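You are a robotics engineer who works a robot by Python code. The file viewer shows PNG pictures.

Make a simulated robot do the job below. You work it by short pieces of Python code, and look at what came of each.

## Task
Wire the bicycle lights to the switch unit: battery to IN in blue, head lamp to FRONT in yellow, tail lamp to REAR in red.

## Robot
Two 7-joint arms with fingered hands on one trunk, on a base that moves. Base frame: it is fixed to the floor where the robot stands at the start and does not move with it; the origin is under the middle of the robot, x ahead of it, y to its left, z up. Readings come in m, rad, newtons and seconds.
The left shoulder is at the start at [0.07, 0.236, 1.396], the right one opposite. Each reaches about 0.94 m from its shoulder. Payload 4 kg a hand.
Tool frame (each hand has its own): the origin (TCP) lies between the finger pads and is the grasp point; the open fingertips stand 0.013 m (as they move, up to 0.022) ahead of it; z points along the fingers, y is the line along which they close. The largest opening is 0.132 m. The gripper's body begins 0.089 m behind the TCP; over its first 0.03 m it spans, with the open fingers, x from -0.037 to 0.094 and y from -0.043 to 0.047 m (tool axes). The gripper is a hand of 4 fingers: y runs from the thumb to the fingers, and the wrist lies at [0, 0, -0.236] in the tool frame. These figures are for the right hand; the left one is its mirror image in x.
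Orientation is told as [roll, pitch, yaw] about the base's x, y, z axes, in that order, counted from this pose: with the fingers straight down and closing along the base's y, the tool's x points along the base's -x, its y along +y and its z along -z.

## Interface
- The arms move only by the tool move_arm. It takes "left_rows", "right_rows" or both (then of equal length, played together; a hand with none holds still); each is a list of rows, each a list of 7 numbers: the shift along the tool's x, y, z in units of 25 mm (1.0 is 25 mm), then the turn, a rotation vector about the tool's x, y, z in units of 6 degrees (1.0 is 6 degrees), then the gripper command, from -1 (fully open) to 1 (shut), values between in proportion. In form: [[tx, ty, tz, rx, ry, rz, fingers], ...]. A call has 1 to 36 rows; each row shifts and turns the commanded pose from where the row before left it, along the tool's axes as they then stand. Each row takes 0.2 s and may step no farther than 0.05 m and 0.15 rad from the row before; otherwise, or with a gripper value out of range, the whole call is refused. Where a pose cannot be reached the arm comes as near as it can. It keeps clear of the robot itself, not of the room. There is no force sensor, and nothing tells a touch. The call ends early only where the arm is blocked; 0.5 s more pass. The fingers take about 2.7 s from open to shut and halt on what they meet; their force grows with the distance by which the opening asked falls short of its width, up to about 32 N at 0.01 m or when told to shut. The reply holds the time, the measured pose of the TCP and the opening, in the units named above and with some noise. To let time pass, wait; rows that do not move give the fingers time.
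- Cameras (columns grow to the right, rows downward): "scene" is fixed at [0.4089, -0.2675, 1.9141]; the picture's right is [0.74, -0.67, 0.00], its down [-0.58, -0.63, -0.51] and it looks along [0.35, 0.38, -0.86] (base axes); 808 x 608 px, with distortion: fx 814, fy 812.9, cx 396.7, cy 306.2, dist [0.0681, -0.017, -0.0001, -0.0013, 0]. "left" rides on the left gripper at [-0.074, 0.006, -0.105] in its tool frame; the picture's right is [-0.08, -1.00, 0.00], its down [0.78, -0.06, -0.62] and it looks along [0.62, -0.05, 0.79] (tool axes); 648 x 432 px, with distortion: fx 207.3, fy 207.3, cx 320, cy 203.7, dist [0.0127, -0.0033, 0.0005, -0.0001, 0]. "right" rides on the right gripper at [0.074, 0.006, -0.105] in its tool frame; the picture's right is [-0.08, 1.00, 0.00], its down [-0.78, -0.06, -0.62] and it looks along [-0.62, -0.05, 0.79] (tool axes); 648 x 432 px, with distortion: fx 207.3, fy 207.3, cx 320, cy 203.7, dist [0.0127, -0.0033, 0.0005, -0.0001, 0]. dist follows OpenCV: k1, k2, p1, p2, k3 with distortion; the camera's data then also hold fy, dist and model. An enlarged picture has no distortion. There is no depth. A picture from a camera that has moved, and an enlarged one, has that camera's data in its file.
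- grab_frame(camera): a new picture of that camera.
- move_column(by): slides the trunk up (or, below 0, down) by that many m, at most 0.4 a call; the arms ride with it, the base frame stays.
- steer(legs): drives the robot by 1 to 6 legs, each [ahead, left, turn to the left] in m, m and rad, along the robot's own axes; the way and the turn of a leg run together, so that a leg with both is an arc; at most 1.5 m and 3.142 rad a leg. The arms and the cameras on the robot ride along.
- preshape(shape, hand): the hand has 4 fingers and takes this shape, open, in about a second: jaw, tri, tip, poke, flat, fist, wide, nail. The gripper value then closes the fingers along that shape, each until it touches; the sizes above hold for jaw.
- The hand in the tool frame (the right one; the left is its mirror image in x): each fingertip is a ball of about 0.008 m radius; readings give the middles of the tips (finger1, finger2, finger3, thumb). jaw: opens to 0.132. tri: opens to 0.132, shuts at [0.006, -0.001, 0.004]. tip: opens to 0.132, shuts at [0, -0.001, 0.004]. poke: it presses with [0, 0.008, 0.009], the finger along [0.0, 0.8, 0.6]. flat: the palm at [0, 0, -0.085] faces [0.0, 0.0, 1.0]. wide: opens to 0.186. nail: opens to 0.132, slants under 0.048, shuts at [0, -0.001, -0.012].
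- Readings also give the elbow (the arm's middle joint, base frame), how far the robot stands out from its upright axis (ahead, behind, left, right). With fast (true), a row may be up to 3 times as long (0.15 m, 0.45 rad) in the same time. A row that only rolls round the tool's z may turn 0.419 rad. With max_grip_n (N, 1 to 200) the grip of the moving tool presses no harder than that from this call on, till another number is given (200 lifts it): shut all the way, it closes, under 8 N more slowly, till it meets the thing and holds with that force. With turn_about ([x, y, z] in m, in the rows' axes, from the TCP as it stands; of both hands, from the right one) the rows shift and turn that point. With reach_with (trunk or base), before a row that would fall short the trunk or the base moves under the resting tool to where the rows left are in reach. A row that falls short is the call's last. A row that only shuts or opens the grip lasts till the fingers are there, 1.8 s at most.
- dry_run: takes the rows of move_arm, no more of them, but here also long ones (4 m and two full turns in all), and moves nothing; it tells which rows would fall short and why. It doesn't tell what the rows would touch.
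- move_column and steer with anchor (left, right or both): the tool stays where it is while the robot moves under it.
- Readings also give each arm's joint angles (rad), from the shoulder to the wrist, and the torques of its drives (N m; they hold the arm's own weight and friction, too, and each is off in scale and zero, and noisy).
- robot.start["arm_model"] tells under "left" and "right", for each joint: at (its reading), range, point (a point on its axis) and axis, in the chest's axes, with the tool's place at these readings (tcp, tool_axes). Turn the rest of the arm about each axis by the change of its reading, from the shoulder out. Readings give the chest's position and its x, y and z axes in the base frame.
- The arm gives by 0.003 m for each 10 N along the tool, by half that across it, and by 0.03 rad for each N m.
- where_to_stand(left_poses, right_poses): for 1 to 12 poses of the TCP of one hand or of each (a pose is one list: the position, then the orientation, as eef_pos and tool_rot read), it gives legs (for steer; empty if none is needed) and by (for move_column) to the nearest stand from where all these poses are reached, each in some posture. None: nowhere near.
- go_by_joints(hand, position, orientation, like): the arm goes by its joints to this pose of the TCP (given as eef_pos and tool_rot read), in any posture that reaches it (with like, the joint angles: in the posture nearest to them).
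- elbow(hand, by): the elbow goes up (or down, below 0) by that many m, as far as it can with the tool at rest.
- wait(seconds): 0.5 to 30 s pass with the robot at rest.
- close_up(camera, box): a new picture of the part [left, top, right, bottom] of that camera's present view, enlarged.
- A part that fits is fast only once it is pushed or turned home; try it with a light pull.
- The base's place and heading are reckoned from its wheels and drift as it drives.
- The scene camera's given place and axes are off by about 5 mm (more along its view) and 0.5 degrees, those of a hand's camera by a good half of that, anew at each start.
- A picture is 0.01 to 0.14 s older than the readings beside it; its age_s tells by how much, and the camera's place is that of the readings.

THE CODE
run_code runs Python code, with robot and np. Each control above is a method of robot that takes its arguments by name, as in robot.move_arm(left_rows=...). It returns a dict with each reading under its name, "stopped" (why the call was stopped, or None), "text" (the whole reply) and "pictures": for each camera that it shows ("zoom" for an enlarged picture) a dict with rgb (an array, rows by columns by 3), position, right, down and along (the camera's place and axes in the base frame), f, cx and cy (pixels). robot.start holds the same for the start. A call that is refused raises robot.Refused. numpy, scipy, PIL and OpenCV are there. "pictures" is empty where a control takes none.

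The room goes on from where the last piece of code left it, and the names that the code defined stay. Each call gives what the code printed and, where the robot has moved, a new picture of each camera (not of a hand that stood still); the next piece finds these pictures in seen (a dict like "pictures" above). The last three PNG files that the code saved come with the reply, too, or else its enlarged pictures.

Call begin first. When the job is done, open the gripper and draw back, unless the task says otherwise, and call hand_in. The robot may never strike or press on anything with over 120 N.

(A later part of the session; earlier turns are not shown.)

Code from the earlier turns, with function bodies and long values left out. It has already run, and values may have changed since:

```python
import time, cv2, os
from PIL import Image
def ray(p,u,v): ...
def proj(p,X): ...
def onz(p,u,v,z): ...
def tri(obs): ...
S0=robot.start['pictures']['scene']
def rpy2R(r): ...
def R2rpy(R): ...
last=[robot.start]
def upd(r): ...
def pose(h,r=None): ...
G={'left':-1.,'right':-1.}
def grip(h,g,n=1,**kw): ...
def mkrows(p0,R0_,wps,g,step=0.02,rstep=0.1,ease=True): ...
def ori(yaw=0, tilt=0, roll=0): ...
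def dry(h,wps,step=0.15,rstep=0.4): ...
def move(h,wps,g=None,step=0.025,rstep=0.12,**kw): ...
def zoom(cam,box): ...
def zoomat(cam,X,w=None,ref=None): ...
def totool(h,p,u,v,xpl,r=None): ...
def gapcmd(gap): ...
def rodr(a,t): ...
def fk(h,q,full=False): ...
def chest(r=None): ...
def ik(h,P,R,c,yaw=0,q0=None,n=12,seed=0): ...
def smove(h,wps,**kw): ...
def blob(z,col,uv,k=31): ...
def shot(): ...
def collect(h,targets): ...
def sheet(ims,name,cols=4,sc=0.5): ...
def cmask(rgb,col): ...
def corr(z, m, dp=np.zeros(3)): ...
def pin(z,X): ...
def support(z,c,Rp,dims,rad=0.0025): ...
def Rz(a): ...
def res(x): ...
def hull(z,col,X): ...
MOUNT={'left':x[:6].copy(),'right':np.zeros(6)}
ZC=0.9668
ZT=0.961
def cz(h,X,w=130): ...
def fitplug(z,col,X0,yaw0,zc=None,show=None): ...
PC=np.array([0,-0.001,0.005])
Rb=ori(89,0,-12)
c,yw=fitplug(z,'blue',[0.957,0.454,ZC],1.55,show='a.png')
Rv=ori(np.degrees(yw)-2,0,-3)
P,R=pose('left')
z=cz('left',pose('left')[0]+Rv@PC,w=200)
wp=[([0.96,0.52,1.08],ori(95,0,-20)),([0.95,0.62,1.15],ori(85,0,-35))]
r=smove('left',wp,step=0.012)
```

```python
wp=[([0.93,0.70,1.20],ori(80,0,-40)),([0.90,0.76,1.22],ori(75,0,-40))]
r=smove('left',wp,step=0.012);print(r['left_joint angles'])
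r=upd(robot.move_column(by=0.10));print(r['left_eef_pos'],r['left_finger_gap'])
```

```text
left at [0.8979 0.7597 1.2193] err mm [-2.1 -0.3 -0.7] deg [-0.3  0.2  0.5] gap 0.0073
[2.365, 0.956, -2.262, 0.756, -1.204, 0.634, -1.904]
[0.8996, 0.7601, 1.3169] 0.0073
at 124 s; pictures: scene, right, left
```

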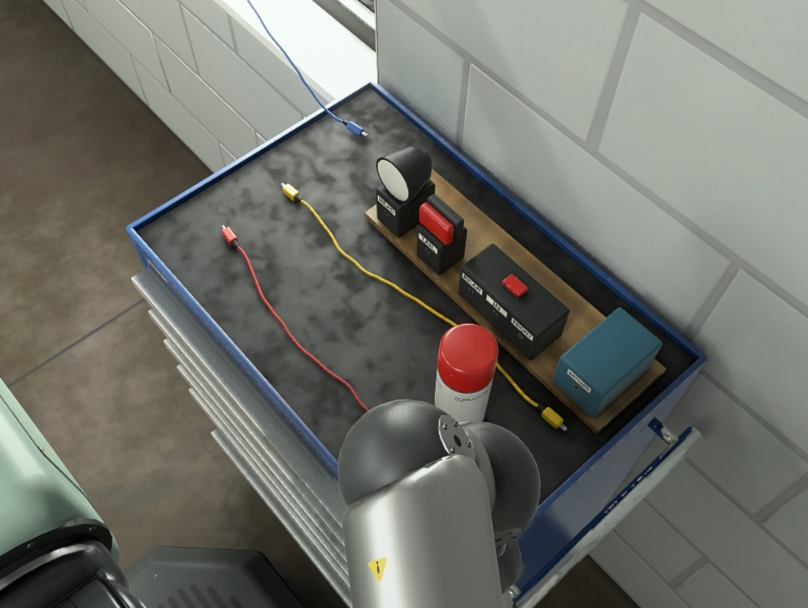

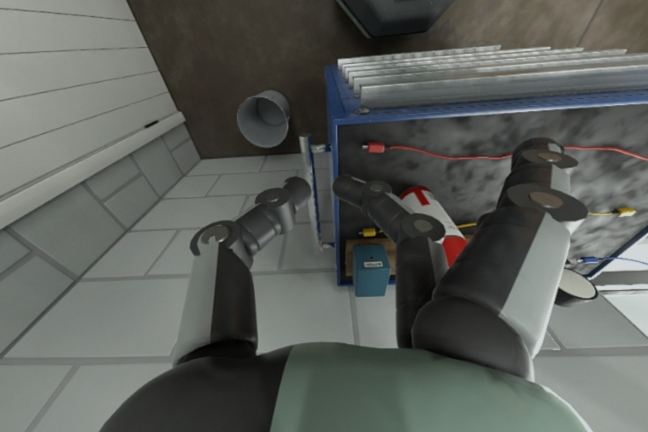

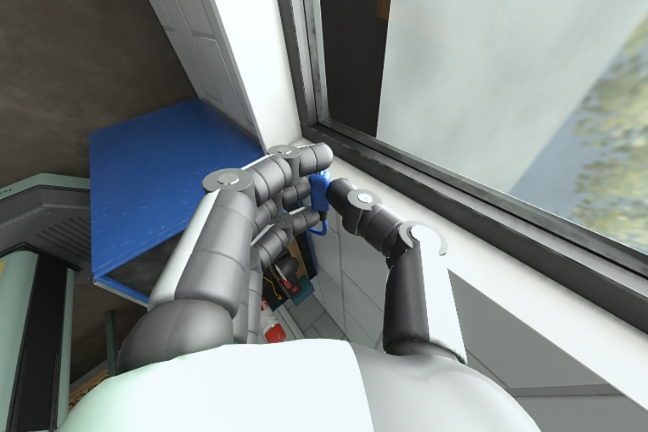

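```python
Sn=seen['scene'];print(onz(Sn,355,129,ZC))
print([onz(S0,*uv,ZT+0.002)[:2] for uv in [(325,230),(345,255),(385,283),(440,315),(255,280),(290,335),(345,383),(390,435)]])
wp=[([0.86,0.62,1.36],ori(60,10,-40)),([0.84,0.50,1.42],ori(30,30,-25)),([0.80,0.42,1.42],ori(0,45,0)),([0.76,0.36,1.42],ori(0,45,0))]
print(dry('left',wp,0.05,0.2))
```

```text
[0.9593 0.4349 0.9668]
[array([0.8022, 0.3193]), array([0.7952, 0.2667]), array([0.8057, 0.1936]), array([0.8265, 0.1052]), array([0.6756, 0.3182]), array([0.6571, 0.2172]), array([0.6655, 0.1141]), array([0.6607, 0.0221])]
every row is in reach
left fingertips at the last pose, as now bent (base frame): [[0.779, 0.361, 1.435], [0.765, 0.371, 1.417], [0.748, 0.364, 1.402], [0.762, 0.345, 1.42]]
at 124 s; pictures: scene
```

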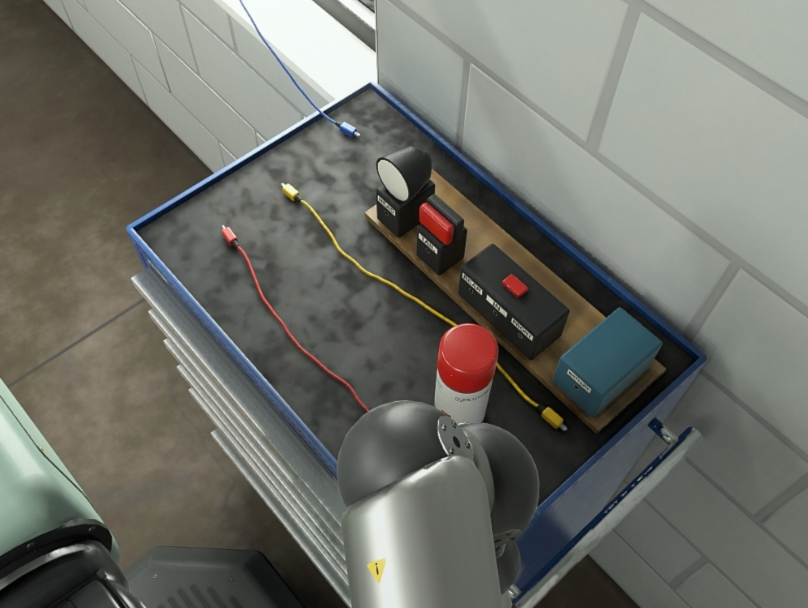

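```python
r=smove('left',wp[:2],step=0.012,rstep=0.06)
r=upd(robot.move_column(by=0.10))
r=smove('left',[([0.80,0.42,1.53],ori(0,45,0)),([0.77,0.36,1.53],ori(0,45,0))],step=0.008,rstep=0.06)
upd(robot.wait(seconds=2));print(r['left_joint angles'])
```

```text
left at [0.8389 0.498  1.4221] err mm [-1.1 -2.   2.1] deg [0.1 0.1 0.3] gap 0.0065
left at [0.7693 0.3619 1.5289] err mm [-0.7  1.9 -1.1] deg [-0.  -0.4  0.2] gap 0.0058
[2.78, 0.752, -1.944, 2.018, -1.368, 0.234, -1.906]
at 140 s; pictures: scene, right, left
```

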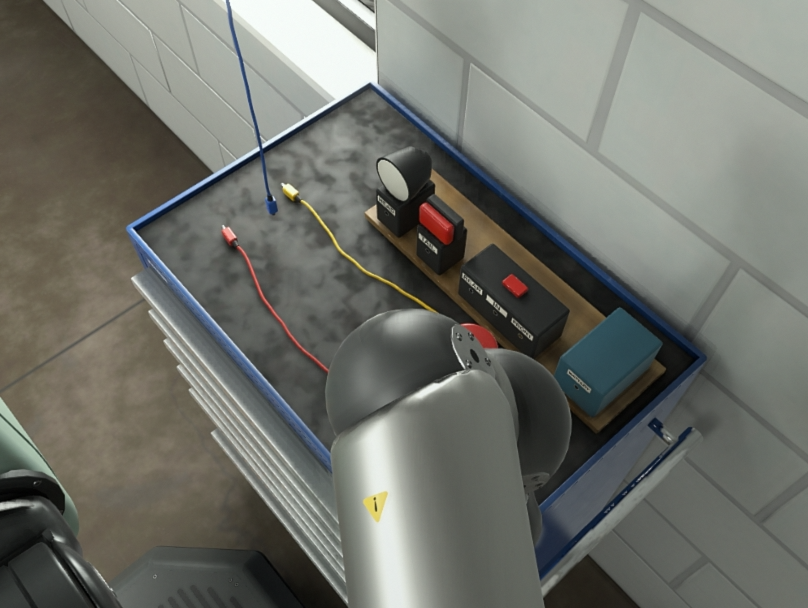

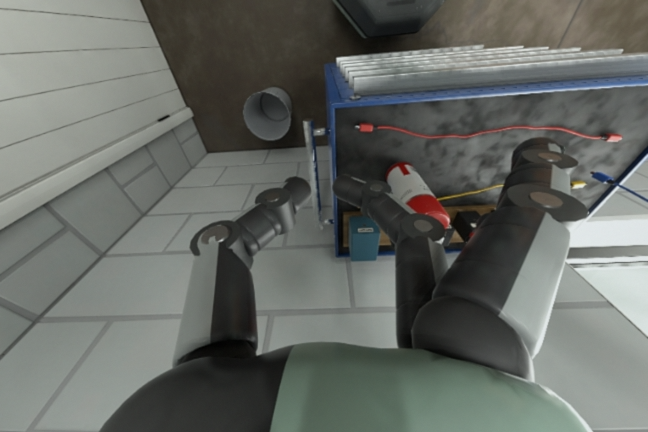

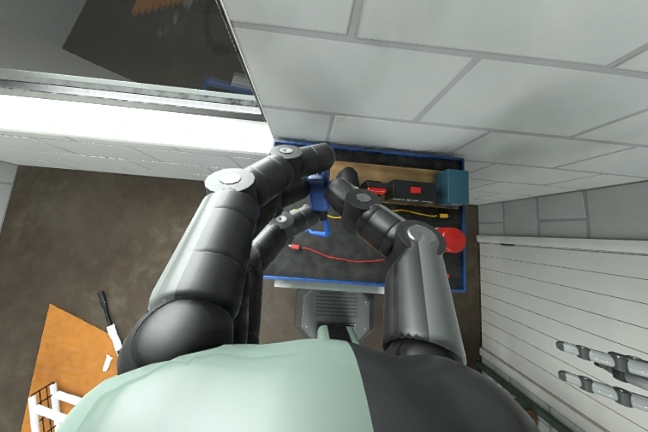

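```python
r=smove('left',[([0.78,0.33,1.49],ori(0,45,0)),([0.74,0.33,1.43],ori(0,40,0)),([0.72,0.32,1.30],ori(0,30,0))],step=0.015,rstep=0.06)
print(dry('left',[([0.70,0.26,1.15],ori(0,15,0)),([0.70,0.18,1.05],ori(0,5,0)),([0.74,0.15,0.98],ori(0,0,0))],0.05,0.2))
```

```text
left at [0.7192 0.3205 1.3012] err mm [-0.8  0.5  1.2] deg [ 0.2  0.1 -0.5] gap 0.0048
every row is in reach
left fingertips at the last pose, as now bent (base frame): [[0.765, 0.148, 0.979], [0.742, 0.162, 0.974], [0.719, 0.154, 0.975], [0.742, 0.136, 0.977]]
at 145 s; pictures: scene, left
```

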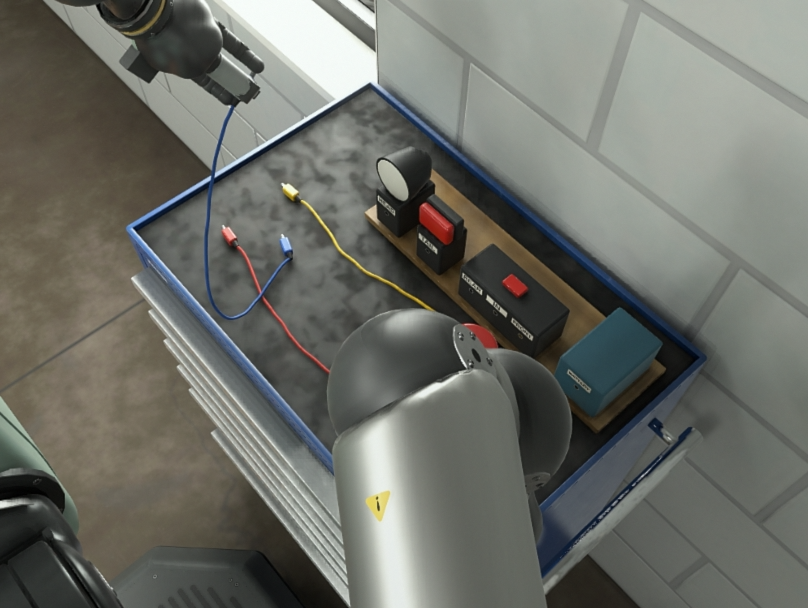

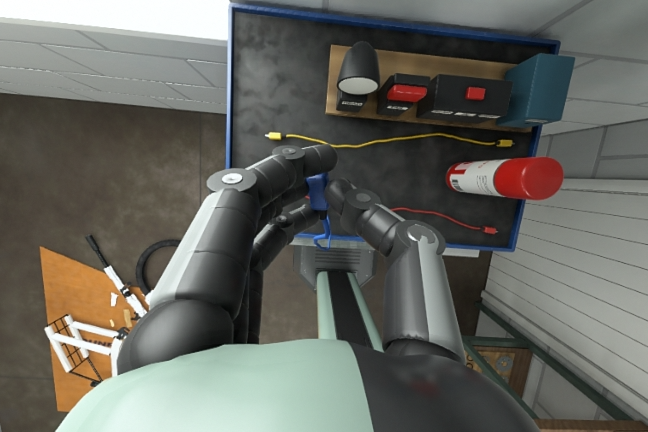

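```python
r=move('left',[([0.71,0.26,1.15],ori(0,15,0)),([0.72,0.18,1.05],ori(0,5,0)),([0.755,0.15,0.995],ori(0,0,0))],step=0.025)
r=move('left',[([0.755,0.15,0.980],ori(0,0,0))],step=0.008)
print(r['left_fingertips'])
z=cz('left',pose('left')[0]+ori(0,0,0)@PC,w=200)
grip('left',gapcmd(0.035),n=2)
r=move('left',[([0.755,0.15,1.01],ori(0,0,0)),([0.75,0.18,1.08],ori(0,30,0))],step=0.015)
```

```text
left at [0.7535 0.148  0.9953] err mm [-1.5 -2.   0.3] deg [-0.2 -0.2  0.3] gap 0.0053
left at [0.7584 0.1495 0.9796] err mm [ 3.4 -0.5 -0.4] deg [ 0.1  0.2 -0. ] gap 0.0053
[[-0.0228, 0.0006, 0.0019], [0.0013, 0.0145, 0.0064], [0.0229, 0.0062, 0.0049], [0.0009, -0.0131, 0.0032]]
left at [0.7495 0.1805 1.0798] err mm [-0.5  0.5 -0.2] deg [-0.1  0.2 -0.3] gap 0.0341
at 153 s; pictures: scene, left, 226_zoom.png
```

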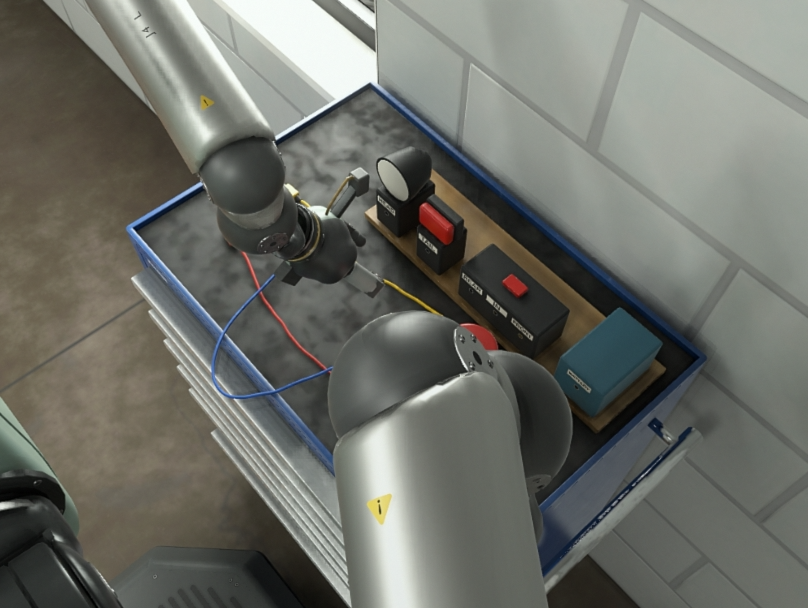

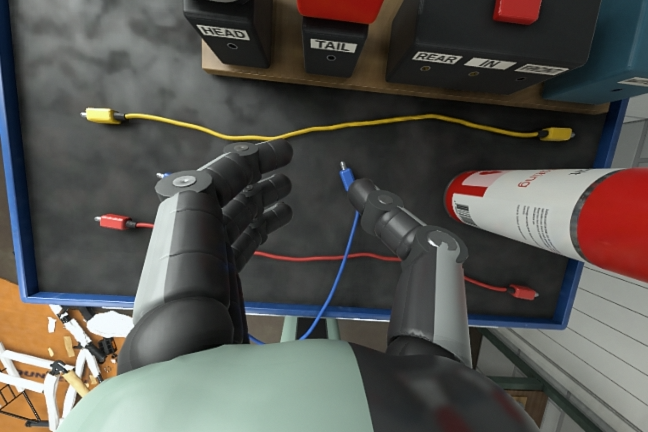

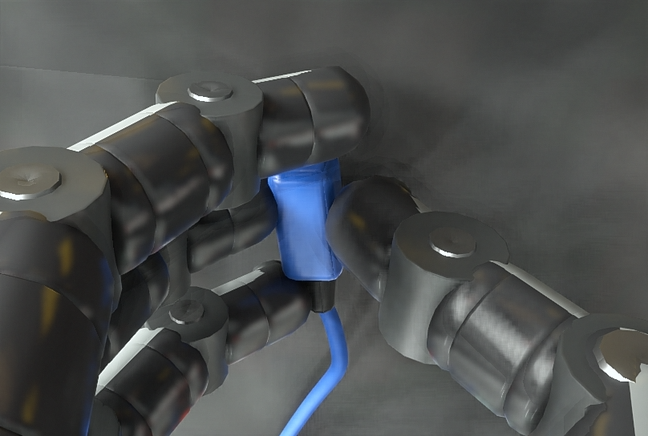

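```python
def sidepose(sock,az=55,el=28,dist=0.30,off=12,spin=0):
    # right-hand pose whose camera sees the socket 'off' degrees from the tool's z; spin turns the hand about the line of sight
    a,e=np.radians([az,el]);d=np.array([np.cos(a)*np.cos(e),np.sin(a)*np.cos(e),-np.sin(e)])
    R=rodr(d,np.radians(spin))@ori(az,90-el-off,0)
    cam=np.array(sock)-dist*d
    return cam-R@np.array([0.074,0.006,-0.105]),R
c=np.array([0.18,-0.03,1.42])
for spin in (0,-90,90,180):
  for y in (-0.096,0.09,0.26):
    P,R=sidepose([0.865,y,1.01],spin=spin)
    print(spin,y,P,[ (o[0],o[1].tolist(),o[2].tolist()) for o in ik('right',P,R,c,n=8)[:2]])
```

```text
0 -0.096 [ 0.7914 -0.2116  1.14  ] [(np.float64(0.68), [1.11, 1.1, -1.21, 1.84, -0.74, 0.06, -0.33], [0.42, -0.56, 1.35]), (np.float64(0.14), [-1.01, 2.29, 0.44, 1.87, 0.06, 0.17, 0.07], [0.46, -0.52, 1.52])]
0 0.09 [ 0.7914 -0.0256  1.14  ] [(np.float64(0.68), [1.18, 0.7, -1.3, 1.84, -0.75, -0.28, -0.12], [0.51, -0.47, 1.32]), (np.float64(0.0), [0.48, -0.4, -0.12, 1.74, 1.42, -1.84, 2.63], [0.42, -0.13, 1.15])]
0 0.26 [0.7914 0.1444 1.14  ] [(np.float64(0.66), [1.23, 0.26, -1.36, 1.58, -0.75, -0.46, -0.04], [0.57, -0.33, 1.31]), (np.float64(0.6), [1.06, 0.22, -1.13, 1.56, -0.87, -0.57, -0.2], [0.55, -0.31, 1.26])]
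-90 -0.096 [ 0.7331 -0.1963  1.1007] [(np.float64(0.39), [0.52, 1.22, -0.99, 2.13, -0.21, -0.24, -2.11], [0.33, -0.58, 1.3]), (np.float64(0.39), [0.2, 1.08, -0.55, 2.12, -0.41, -0.26, -2.19], [0.31, -0.56, 1.25])]
-90 0.09 [ 0.7331 -0.0103  1.1007] [(np.float64(0.43), [0.6, 0.71, -1.08, 2.09, -0.25, -0.7, -2.22], [0.42, -0.47, 1.2]), (np.float64(0.42), [0.89, 0.77, -1.43, 2.09, -0.1, -0.68, -2.07], [0.46, -0.49, 1.25])]
-90 0.26 [0.7331 0.1597 1.1007] [(np.float64(0.69), [1.07, 0.29, -1.63, 1.81, -0.06, -0.89, -1.92], [0.55, -0.34, 1.26]), (np.float64(0.15), [0.05, -0.25, -0.61, 1.81, -0.0, -0.92, 2.84], [0.29, -0.16, 1.09])]
90 -0.096 [ 0.8127 -0.2589  1.0901] [(np.float64(0.8), [0.97, 1.02, -1.19, 1.4, -0.66, 0.58, 0.91], [0.42, -0.55, 1.31])]
90 0.09 [ 0.8127 -0.0729  1.0901] [(np.float64(0.84), [0.91, 0.75, -1.11, 1.56, -0.63, 0.18, 1.03], [0.47, -0.48, 1.26]), (np.float64(0.0), [1.74, -0.23, 2.57, 1.38, 1.46, -0.42, 2.35], [0.59, -0.2, 1.45])]
90 0.26 [0.8127 0.0971 1.0901] [(np.float64(0.79), [0.94, 0.39, -1.15, 1.44, -0.59, -0.07, 1.05], [0.52, -0.37, 1.23])]
180 -0.096 [ 0.7543 -0.2436  1.0508] [(np.float64(0.72), [0.15, 0.96, -0.45, 1.68, -0.5, 0.36, 2.28], [0.31, -0.54, 1.22]), (np.float64(0.68), [0.07, 0.78, -0.17, 1.65, -0.79, 0.28, 2.13], [0.3, -0.51, 1.17])]
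180 0.09 [ 0.7543 -0.0576  1.0508] [(np.float64(0.74), [0.13, 0.43, -0.32, 1.77, -0.72, -0.14, 2.05], [0.32, -0.4, 1.11]), (np.float64(0.71), [0.33, 0.71, -0.77, 1.8, -0.34, -0.04, 2.28], [0.36, -0.48, 1.17])]
180 0.26 [0.7543 0.1124 1.0508] [(np.float64(0.65), [0.33, 0.25, -0.77, 1.65, -0.35, -0.31, 2.02], [0.38, -0.33, 1.1])]
at 153 s; pictures: none, as the robot has not moved
```

```python
smove('left',[([0.75,0.25,1.25],ori(0,30,0))])
r=upd(robot.steer(legs=[[-0.02,-0.14,0]]));print(r['robot x, y, heading'],r['chest position'])
upd(robot.preshape(shape='jaw',hand='right'));G['right']=-1
grip('right',0.95,n=2)
Pk,Rk=sidepose([0.72,-0.27,1.12],spin=180);print(Pk,R2rpy(Rk))
c,C=chest();o=ik('right',Pk,Rk,c,q0=np.array([0.15,0.96,-0.45,1.68,-0.5,0.36,2.28]));print(o)
try:
    r=upd(robot.go_by_joints(hand='right',position=[float(v) for v in Pk],orientation=[float(v) for v in R2rpy(Rk)],like=[float(v) for v in o[0][1]]))
    print(r['text'])
except robot.Refused as e: print('refused',e)
```

```text
left at [0.7511 0.2489 1.2503] err mm [ 1.1 -1.1  0.3] deg [0.3 0.  0.2] gap 0.0341
[0.2075, 0.0092, 0.004] [0.2099, 0.0074, 1.4264]
[ 0.6093 -0.4176  1.1608] [ 0.      1.2915 -2.1817]
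[(np.float64(0.36), array([-0.76,  0.97,  0.83,  1.77, -1.1 ,  0.78,  2.07]), array([ 0.17, -0.52,  1.28]))]
clock: 173.0
left_eef_pos: [0.7294, 0.1145, 1.2504]
left_tool_rot: [0.007, -0.526, 0.004]
left_finger_gap: 0.0341
left_shape: jaw
left_fingertips: [[-0.023, 0.025, 0.0049], [0.0001, 0.0263, 0.005], [0.0223, 0.0248, 0.0054], [-0.0007, -0.0271, 0.0041]]
left_joint angles: [2.302, 0.435, -2.042, 2.215, -1.159, -0.073, -1.419]
left_joint torques: [15.09, -0.23, 5.87, -2.33, -0.03, -0.52, -0.12]
left_elbow: [0.5293, 0.3704, 1.6354]
right_eef_pos: [0.6095, -0.4172, 1.1611]
right_tool_rot: [0.005, 1.29, -2.176]
right_finger_gap: 0.0047
right_shape: jaw
right_fingertips: [[0.0235, 0.0098, 0.0046], [0.0003, 0.0097, 0.0049], [-0.0225, 0.0097, 0.005], [0.0003, -0.012, 0.0025]]
right_joint angles: [-0.754, 0.949, 0.853, 1.78, -1.134, 0.764, 2.066]
right_joint torques: [2.47, 12.96, 9.33, 3.93, 0.74, 1.18, -0.01]
right_elbow: [0.1674, -0.5231, 1.2809]
trunk travel left (down, up): [-0.906, 0.034]
robot x, y, heading: [0.2075, 0.0094, 0.004]
stands out: [0.558, 0.288, 0.429, 0.695]
chest position: [0.2086, 0.0098, 1.4261]
chest axes: [[1.0, 0.0021, -0.002], [-0.0021, 1.0, 0.0015], [0.002, -0.0015, 1.0]]
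at 173 s; pictures: scene, right, left
```

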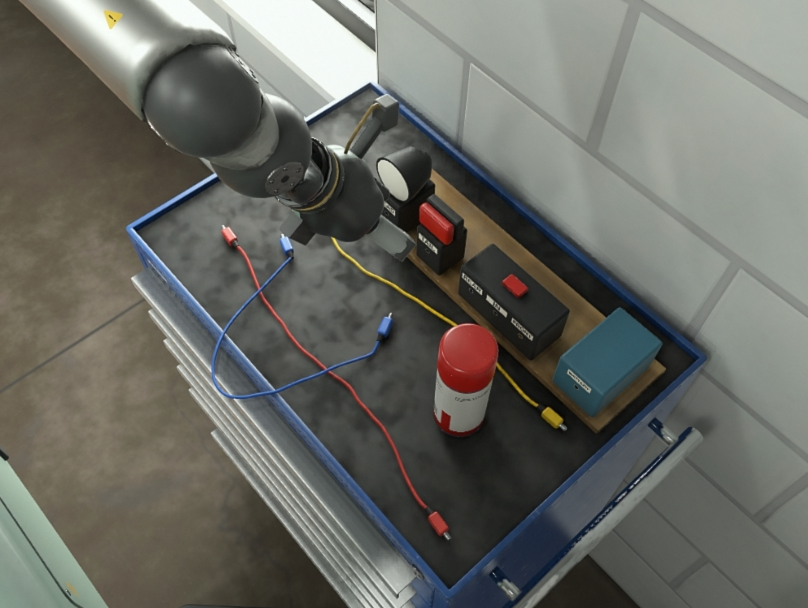

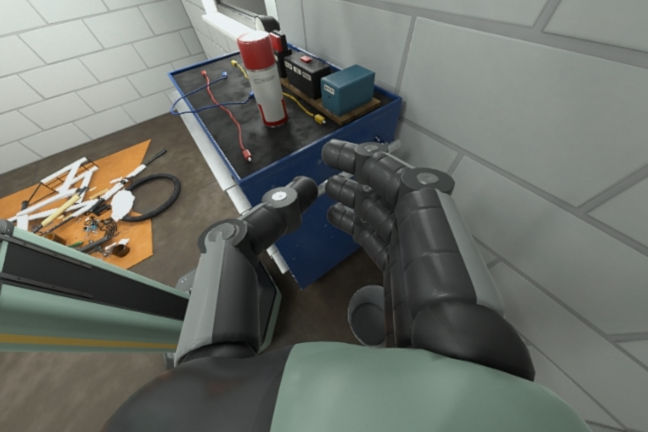

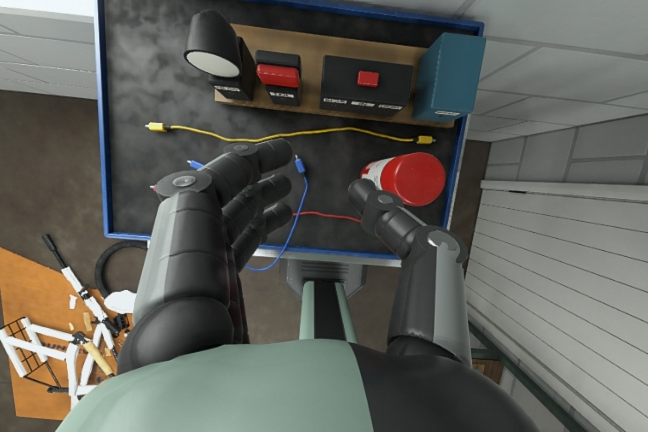

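```python
grip('left',-1)
zc1=cz('left',[0.75,-0.01,1.08],w=160)
smove('left',[([0.75,-0.01,1.22],ori(0,15,0))])
zc2=cz('left',[0.75,-0.01,1.10],w=200)
zc3=cz('right',[0.75,-0.01,1.05],w=180)
```

```text
left at [ 0.7484 -0.0117  1.2185] err mm [-1.6 -1.7 -1.5] deg [-0.1 -0.   0.1] gap 0.1318
at 177 s; pictures: scene, left, 239_zoom.png, 243_zoom.png, 245_zoom.png
```

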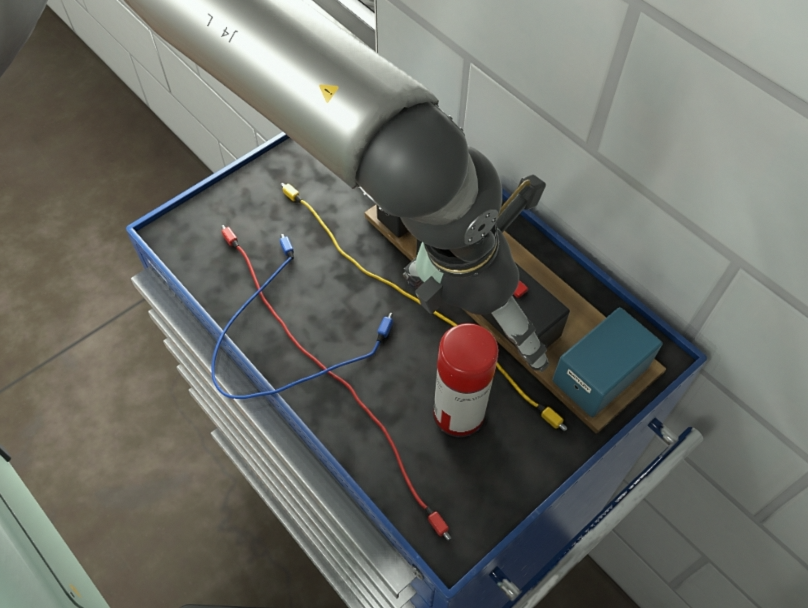

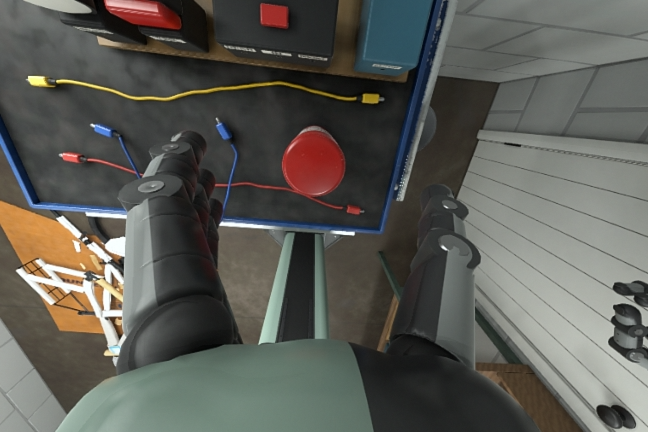

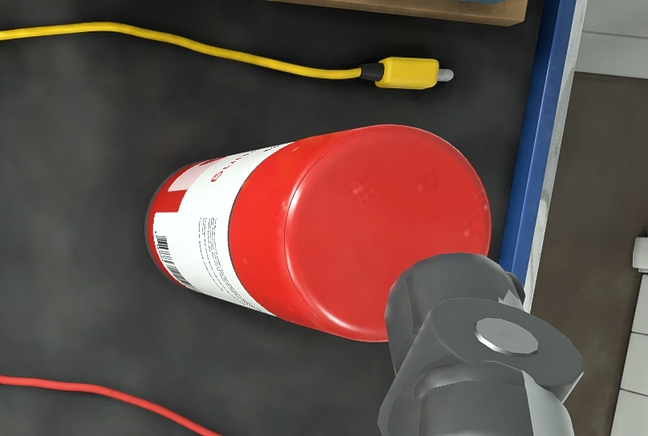

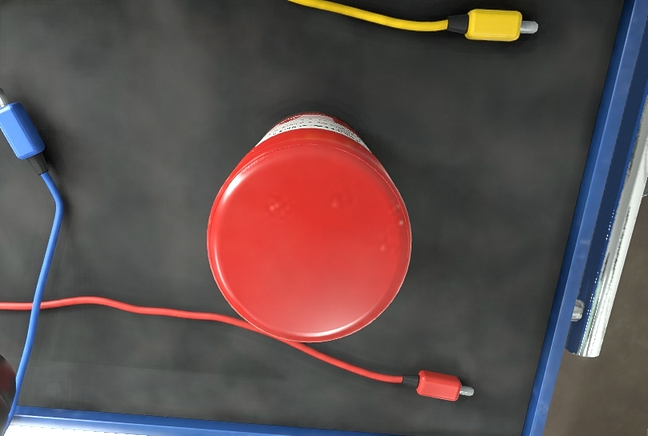

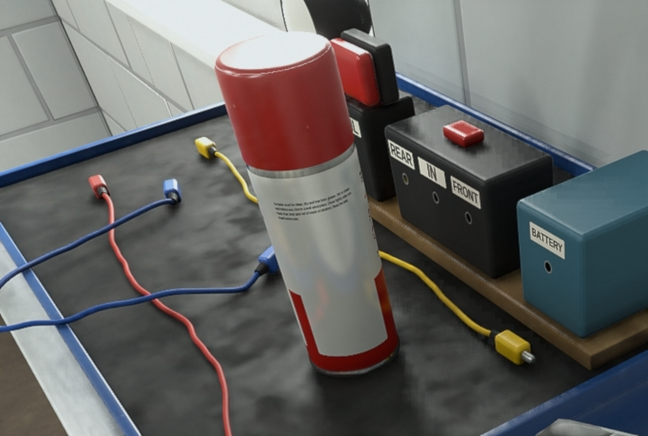

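```python
X,e=tri([(zc1,388,233),(zc2,309,242)]);print(X,e)
print(tri([(zc1,486,207),(zc2,401,223)]),tri([(zc1,388,233),(zc2,309,242),(zc3,274,54)]))
print('dia',np.linalg.norm(onz(zc2,207,242,X[2])-onz(zc2,411,242,X[2])))
CAN0=X.copy()
canref=zoom('scene',[400,300,560,450])
Rc=ori(0,12,0)
wp=[([X[0],X[1],1.085],Rc),([X[0],X[1],1.125],Rc),([0.75,0.22,1.125],Rc),([0.80,0.40,1.125],Rc),([0.94,0.425,1.125],Rc),([0.94,0.425,1.085],Rc)]
print(dry('left',wp,0.05,0.2))
```

```text
[ 0.7468 -0.0058  1.1318] [0.0013, 0.0013]
(array([ 0.7559, -0.0329,  1.1336]), [0.0006, 0.0006]) (array([ 0.7473, -0.006 ,  1.132 ]), [0.0017, 0.0011, 0.0009])
dia 0.06290477075994219
every row is in reach
left fingertips at the last pose, as now bent (base frame): [[0.967, 0.498, 1.087], [0.944, 0.499, 1.083], [0.922, 0.499, 1.078], [0.944, 0.349, 1.083]]
at 177 s; pictures: scene, 247_zoom.png
```

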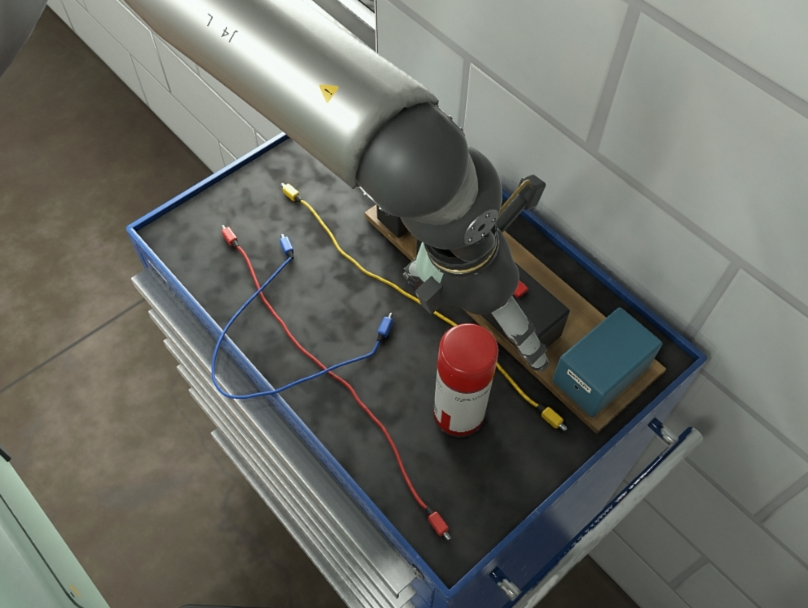

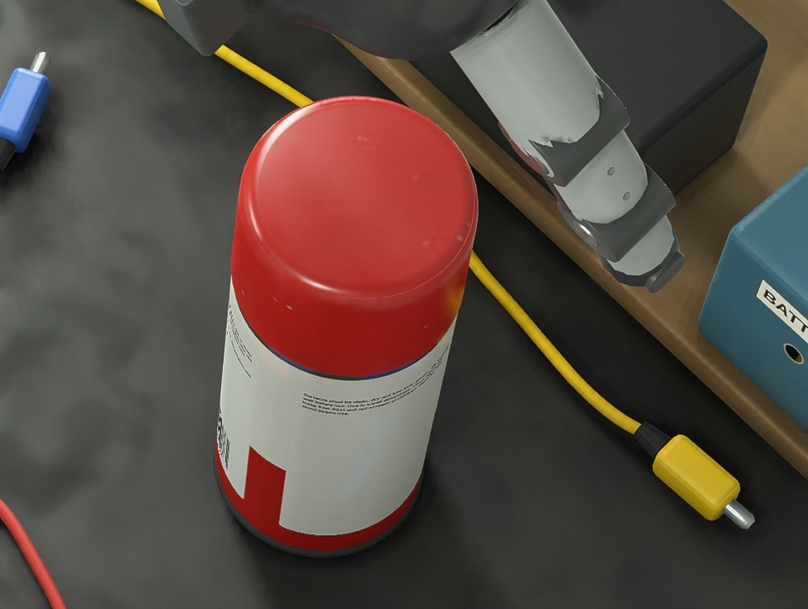

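```python
Pc=np.array([0.747,-0.006,1.086])-Rc@PC
smove('left',[(Pc+[0,0,0.08],Rc)])
r=smove('left',[(Pc,Rc)],step=0.012)
grip('left',gapcmd(0.085),n=2,max_grip_n=6)
r=grip('left',1,n=8,max_grip_n=6);print(r['left_fingertips'],r['left_finger_gap'])
r=grip('left',1,n=3,max_grip_n=25);print(r['left_fingertips'],r['left_finger_gap'])
PCAN=pose('left')[0]
r=move('left',[(PCAN+[0,0,0.015],Rc)],step=0.005);print(r['left_fingertips'])
zc3=cz('right',[0.75,-0.01,1.07],w=200)
```

```text
left at [ 0.7483 -0.0044  1.1727] err mm [2.3 0.6 1.8] deg [-0.  -0.1 -0.2] gap 0.1318
left at [ 0.7449 -0.0039  1.091 ] err mm [-1.1  1.1  0.1] deg [-0.  -0.1 -0.2] gap 0.1318
[[-0.0236, 0.0277, 0.0049], [-0.0003, 0.0366, 0.0041], [0.0221, 0.0287, 0.0047], [-0.0004, -0.0423, 0.0034]] 0.0566
[[-0.023, 0.0275, 0.0046], [-0.0002, 0.0346, 0.0048], [0.0222, 0.0279, 0.0053], [-0.0005, -0.0419, 0.0032]] 0.0546
left at [ 0.7459 -0.0057  1.1064] err mm [ 1.3 -1.7  0.8] deg [0.3 0.1 0.3] gap 0.0538
[[-0.023, 0.0275, 0.0046], [-0.0002, 0.0346, 0.0048], [0.0222, 0.0279, 0.0053], [-0.0005, -0.0419, 0.0032]]
at 187 s; pictures: scene, left, 259_zoom.png
```

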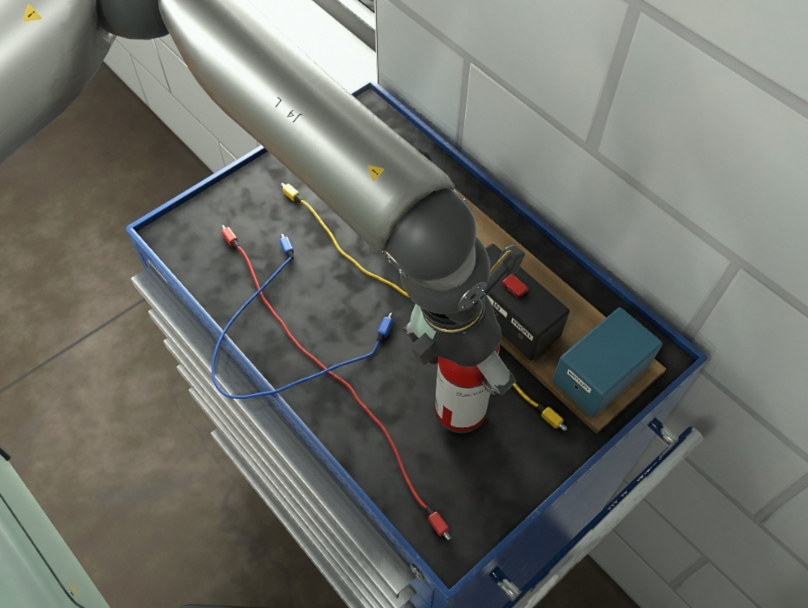

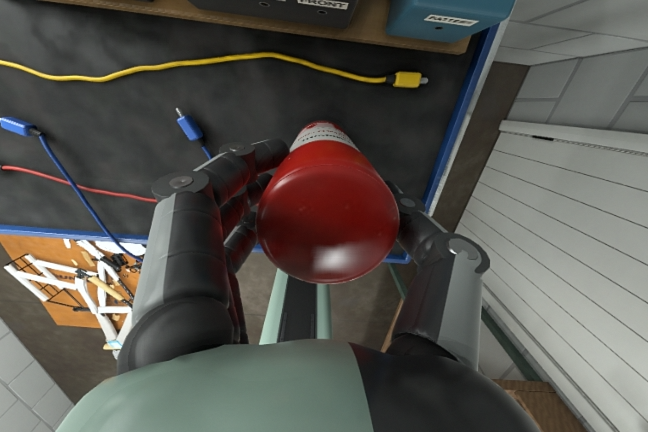

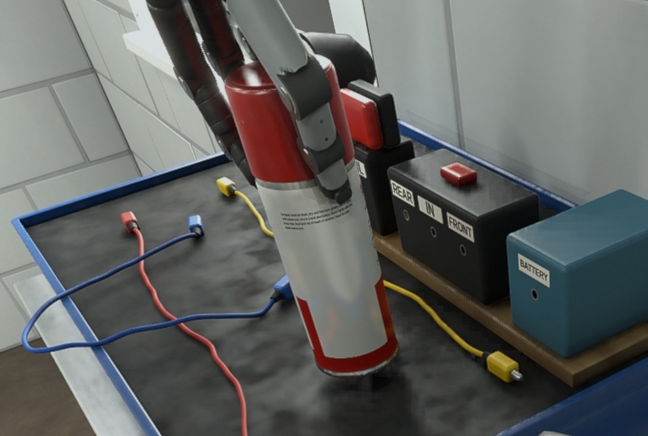

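```python
zc=PCAN[2]
wp=[([0.746,-0.005,zc+0.045],Rc),([0.75,0.24,zc+0.045],Rc),([0.80,0.41,zc+0.045],Rc),([0.945,0.425,zc+0.045],Rc),([0.945,0.425,zc+0.012],Rc)]
r=smove('left',wp,step=0.015);print(r['left_fingertips'],r['left_joint angles'])
zc3=cz('right',[0.94,0.42,1.05],w=110)
```

```text
left at [0.9456 0.4239 1.1008] err mm [ 0.6 -1.1 -1.8] deg [ 0.   0.  -0.2] gap 0.0538
[[-0.0232, 0.0257, 0.0049], [-0.0002, 0.0346, 0.0048], [0.0222, 0.0279, 0.0053], [-0.0005, -0.0419, 0.0032]] [1.747, 0.511, -2.271, 0.763, -1.004, 0.471, -2.745]
at 197 s; pictures: scene, left, 265_zoom.png
```

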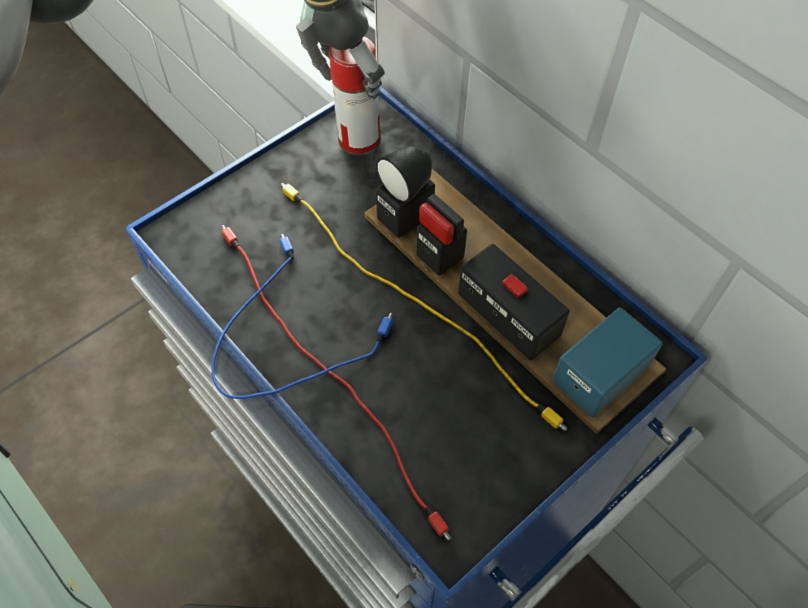

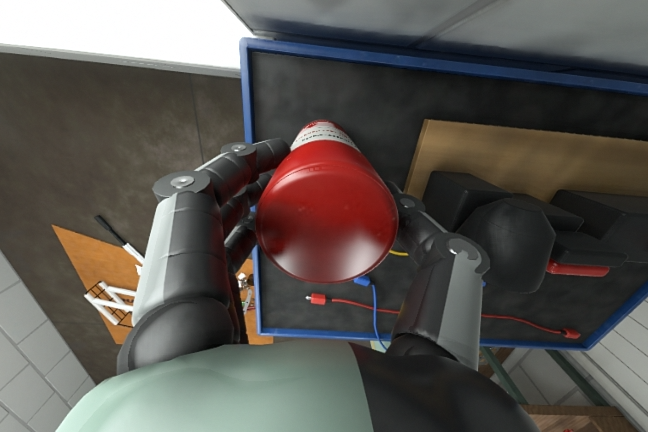

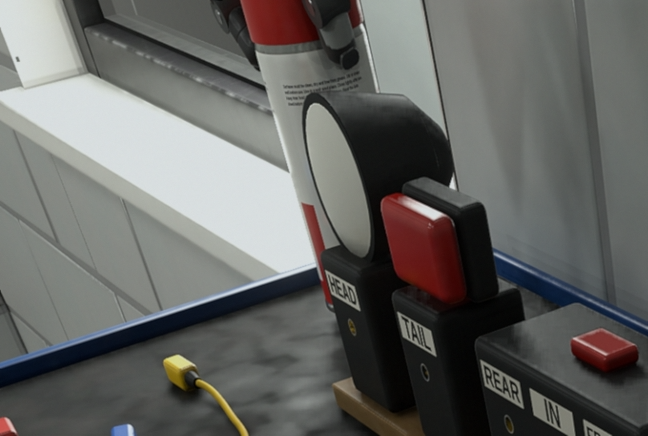

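```python
r=move('left',[([0.945,0.425,zc-0.0012],Rc)],step=0.003);print(r['left_joint torques'])
PCAN2=pose('left')[0]
grip('left',gapcmd(0.075),n=3);grip('left',-0.8,n=3)
r=smove('left',[([0.945,0.425,zc+0.08],Rc),([0.86,0.36,1.22],ori(0,30,0)),([0.80,0.22,1.14],ori(0,50,0))],step=0.02)
upd(robot.preshape(shape='tip',hand='left'));G['left']=-1
```

```text
left at [0.9455 0.4268 1.0923] err mm [0.5 1.8 2.9] deg [ 0.1 -0.1 -0.2] gap 0.0538
[22.34, -2.12, 2.26, -2.64, 0.08, 0.15, -0.06]
left at [0.8013 0.2188 1.1407] err mm [ 1.3 -1.2  0.7] deg [-0.2  0.   0.6] gap 0.1169
at 208 s; pictures: scene, left
```

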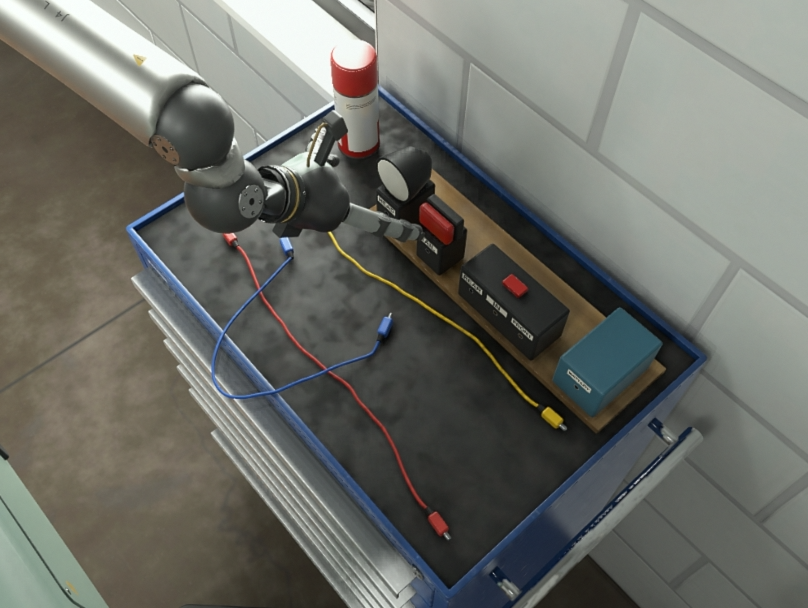

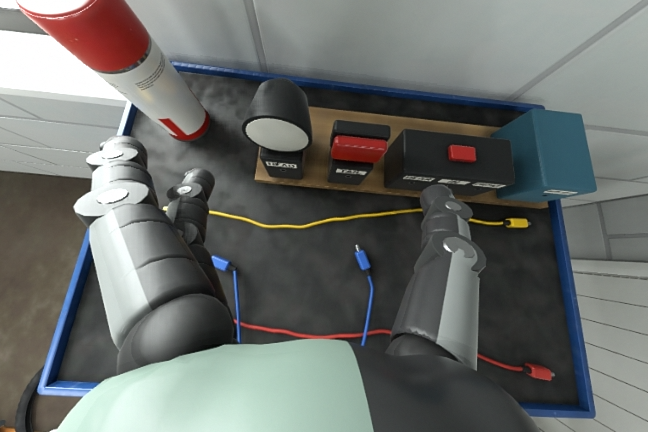

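```python
SK={'head':[0.866,0.261,1.01],'tail':[0.865,0.175,1.01],'rear':[0.863,0.09,1.01],'in':[0.862,0.045,1.01],'front':[0.861,0.0,1.01],'bat':[0.859,-0.096,1.01]}
SV=[]
def survey(h,names,w=108):
    f=robot.grab_frame(camera=h)['pictures'][h]
    k=len({s['k'] for s in SV})
    for n in names:
        z=zoomat(h,SK[n],w=w,ref=corr(f,MOUNT[h]) if h!='scene' else f);SV.append(dict(h=h,n=n,z=z,k=k))
for y,names in [(0.22,['head','tail','rear']),(0.07,['tail','rear','in','front']),(-0.05,['in','front','bat'])]:
    smove('left',[([0.79,y,1.035],ori(0,55,0))]);survey('left',names)
sheet([s['z']['rgb'] for s in SV],'a.png',cols=4,sc=0.5)
Image.fromarray(SV[5]['z']['rgb']).save('b.png');Image.fromarray(SV[9]['z']['rgb']).save('c.png')
```

```text
left at [0.7924 0.2216 1.0359] err mm [2.4 1.6 0.9] deg [ 0.1 -0.1 -0.2] gap 0.1315
left at [0.7851 0.0681 1.0339] err mm [-4.9 -1.9 -1.1] deg [ 0.2 -0.1 -0.2] gap 0.1315
left at [ 0.793  -0.0492  1.0356] err mm [3.  0.8 0.6] deg [-0.1  0.5 -0.1] gap 0.1315
at 213 s; pictures: scene, left, a.png, b.png, c.png
```

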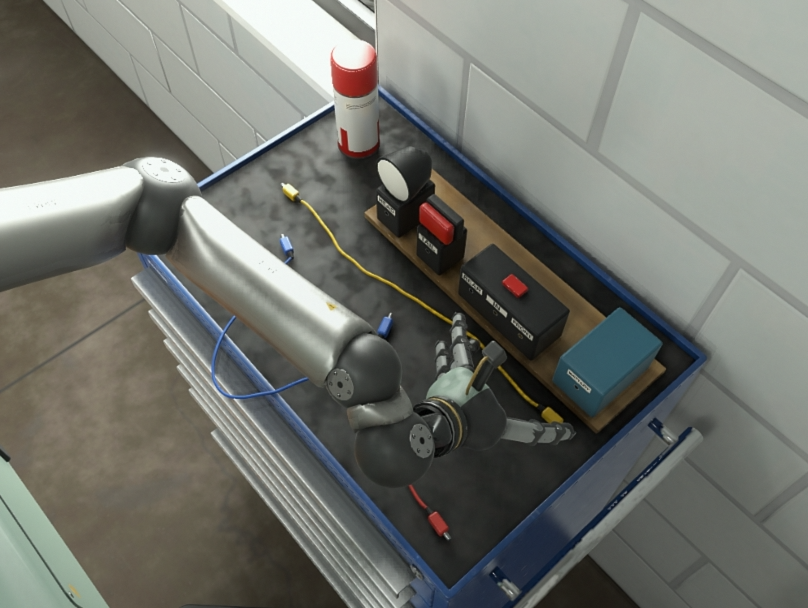

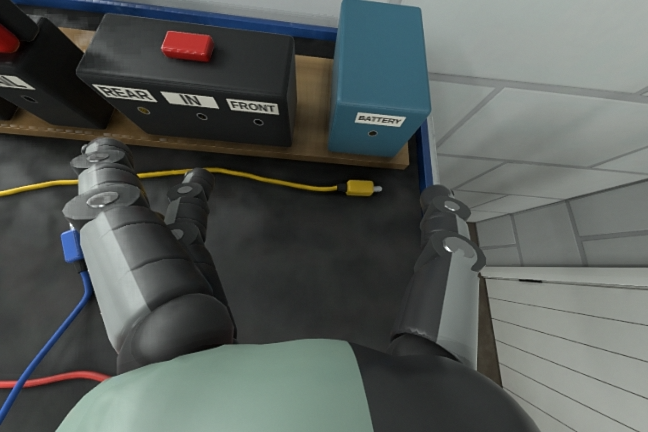

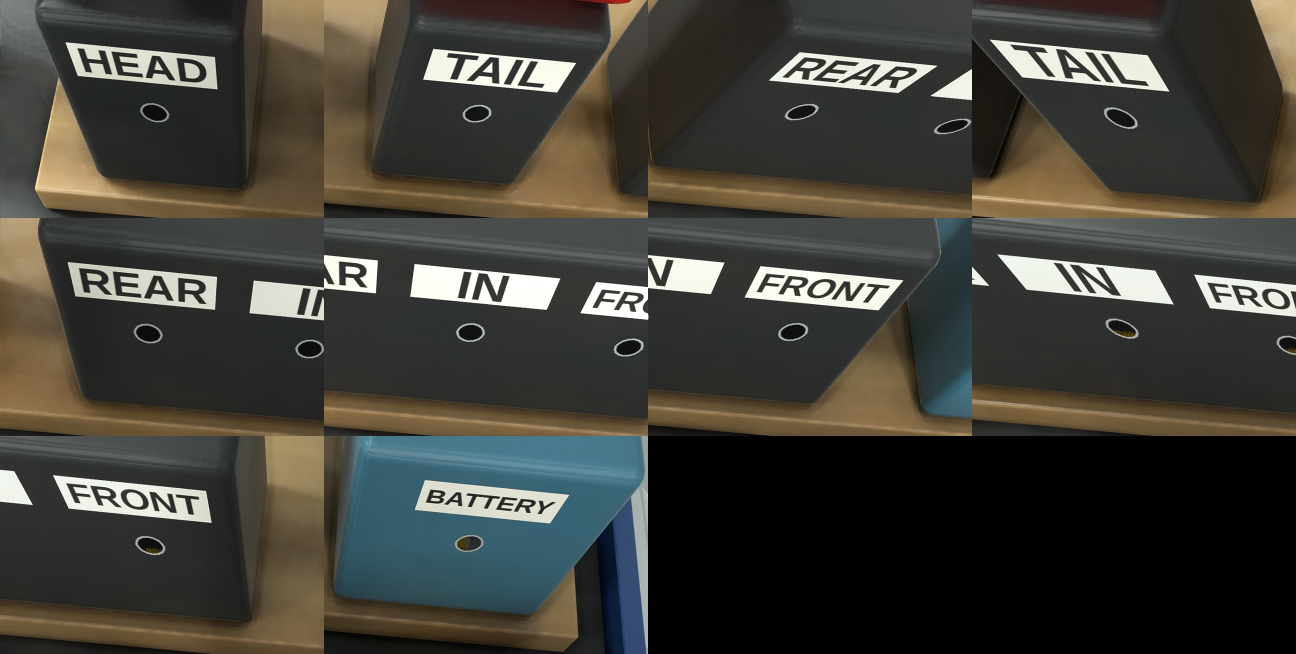

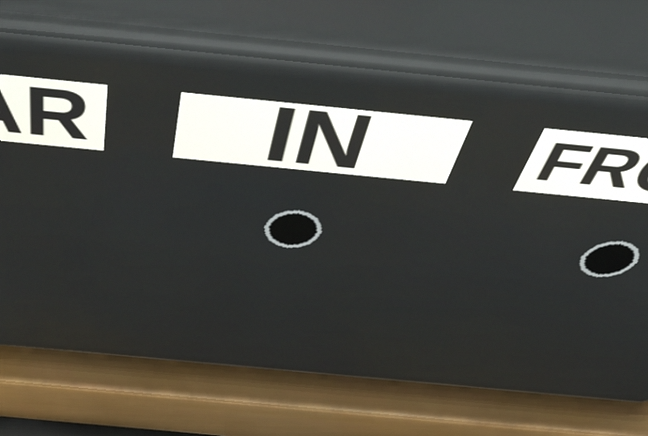

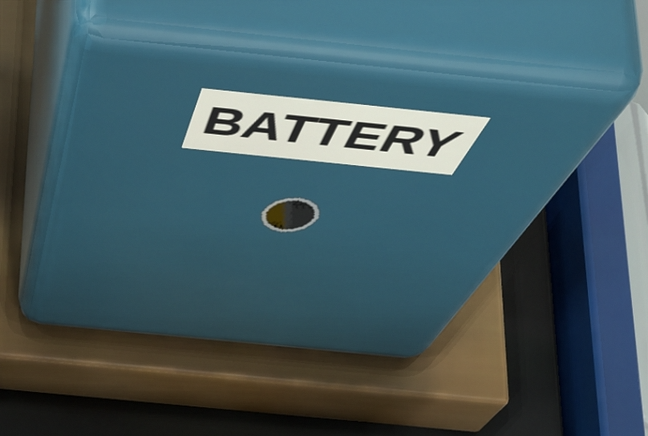

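```python
from scipy.ndimage import map_coordinates, gaussian_filter
TH=np.linspace(0,2*np.pi,40,endpoint=False)
def ringpts(z,X,r):
    return pin(z,np.array(X)+r*np.stack([0.02*np.cos(TH),np.cos(TH),np.sin(TH)],1))[0]
def findring(z,X,search=60,rr=0.0036,vis=None):
    g=gaussian_filter(np.minimum(z['rgb'].min(2),190).astype(float),1.0);c=pin(z,np.array(X,float))[0][0]
    A,B,C_=ringpts(z,X,rr),ringpts(z,X,rr-0.0012),ringpts(z,X,rr+0.0012)
    def sc(D):
        f=lambda Q:map_coordinates(g,[Q[None,:,1]+D[:,1:2],Q[None,:,0]+D[:,0:1]],order=1,mode='nearest')
        a=f(A);v=np.clip(a-np.maximum(f(B),f(C_)),-10,70)
        return v.mean(1)
    t=np.arange(-search,search+1,1.5);D=np.array([(a,b) for a in t for b in t]);d=D[np.argmax(sc(D))]
    t=np.arange(-2,2.01,0.25);D=d+np.array([(a,b) for a in t for b in t]);s=sc(D);d=D[np.argmax(s)]
    return c+d,s.max()
smove('left',[([0.76,0.30,1.16],ori(0,45,0))])
for y,el,az,names in [(-0.096,28,55,['bat','front','in','rear']),(0.05,20,40,['bat','front','in','rear','tail','head']),(0.05,32,65,['front','in','rear','tail','head'])]:
    P,R=sidepose([0.862,y,1.01],spin=180,el=el,az=az,off=8,dist=0.30)
    print(P,P-0.236*R[:,2])
    if P[2]<1.05: P[2]=1.05
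    smove('right',[(P,R)]);survey('right',names)
ims=[]
for s in SV:
    zz=corr(s['z'],MOUNT[s['h']]);s['uv'],s['sc']=findring(zz,SK[s['n']])
    im=s['z']['rgb'].copy();u,v=[int(round(a)) for a in s['uv']];cv2.drawMarker(im,(u,v),(0,255,0),0,12,1)
    im=cv2.copyMakeBorder(im,80,80,80,80,0)[v:v+160,u:u+160].copy();cv2.putText(im,s['n']+' %.0f'%s['sc'],(3,150),0,0.5,(0,255,255),1);ims.append(im)
sheet(ims,'a.png',cols=7,sc=1)
```

```text
left at [0.7595 0.3    1.162 ] err mm [-0.5  0.   2. ] deg [-0.1 -0.6 -0.1] gap 0.1315
[ 0.7472 -0.2494  1.0454] [ 0.62   -0.4311  1.1261]
right at [ 0.7474 -0.2516  1.05  ] err mm [ 0.2 -2.2  0. ] deg [-0.  -0.3  0.1] gap 0.0047
[ 0.7091 -0.0705  1.0184] [ 0.5322 -0.2189  1.0675]
right at [ 0.7092 -0.0681  1.0494] err mm [ 0.1  2.4 -0.6] deg [-0.2  0.4 -0. ] gap 0.0047
[ 0.7769 -0.1184  1.0587] [ 0.6857 -0.3138  1.1547]
right at [ 0.7773 -0.1179  1.0594] err mm [0.4 0.5 0.7] deg [ 0.1 -0.1 -0. ] gap 0.0047
at 225 s; pictures: scene, right, left, a.png
```

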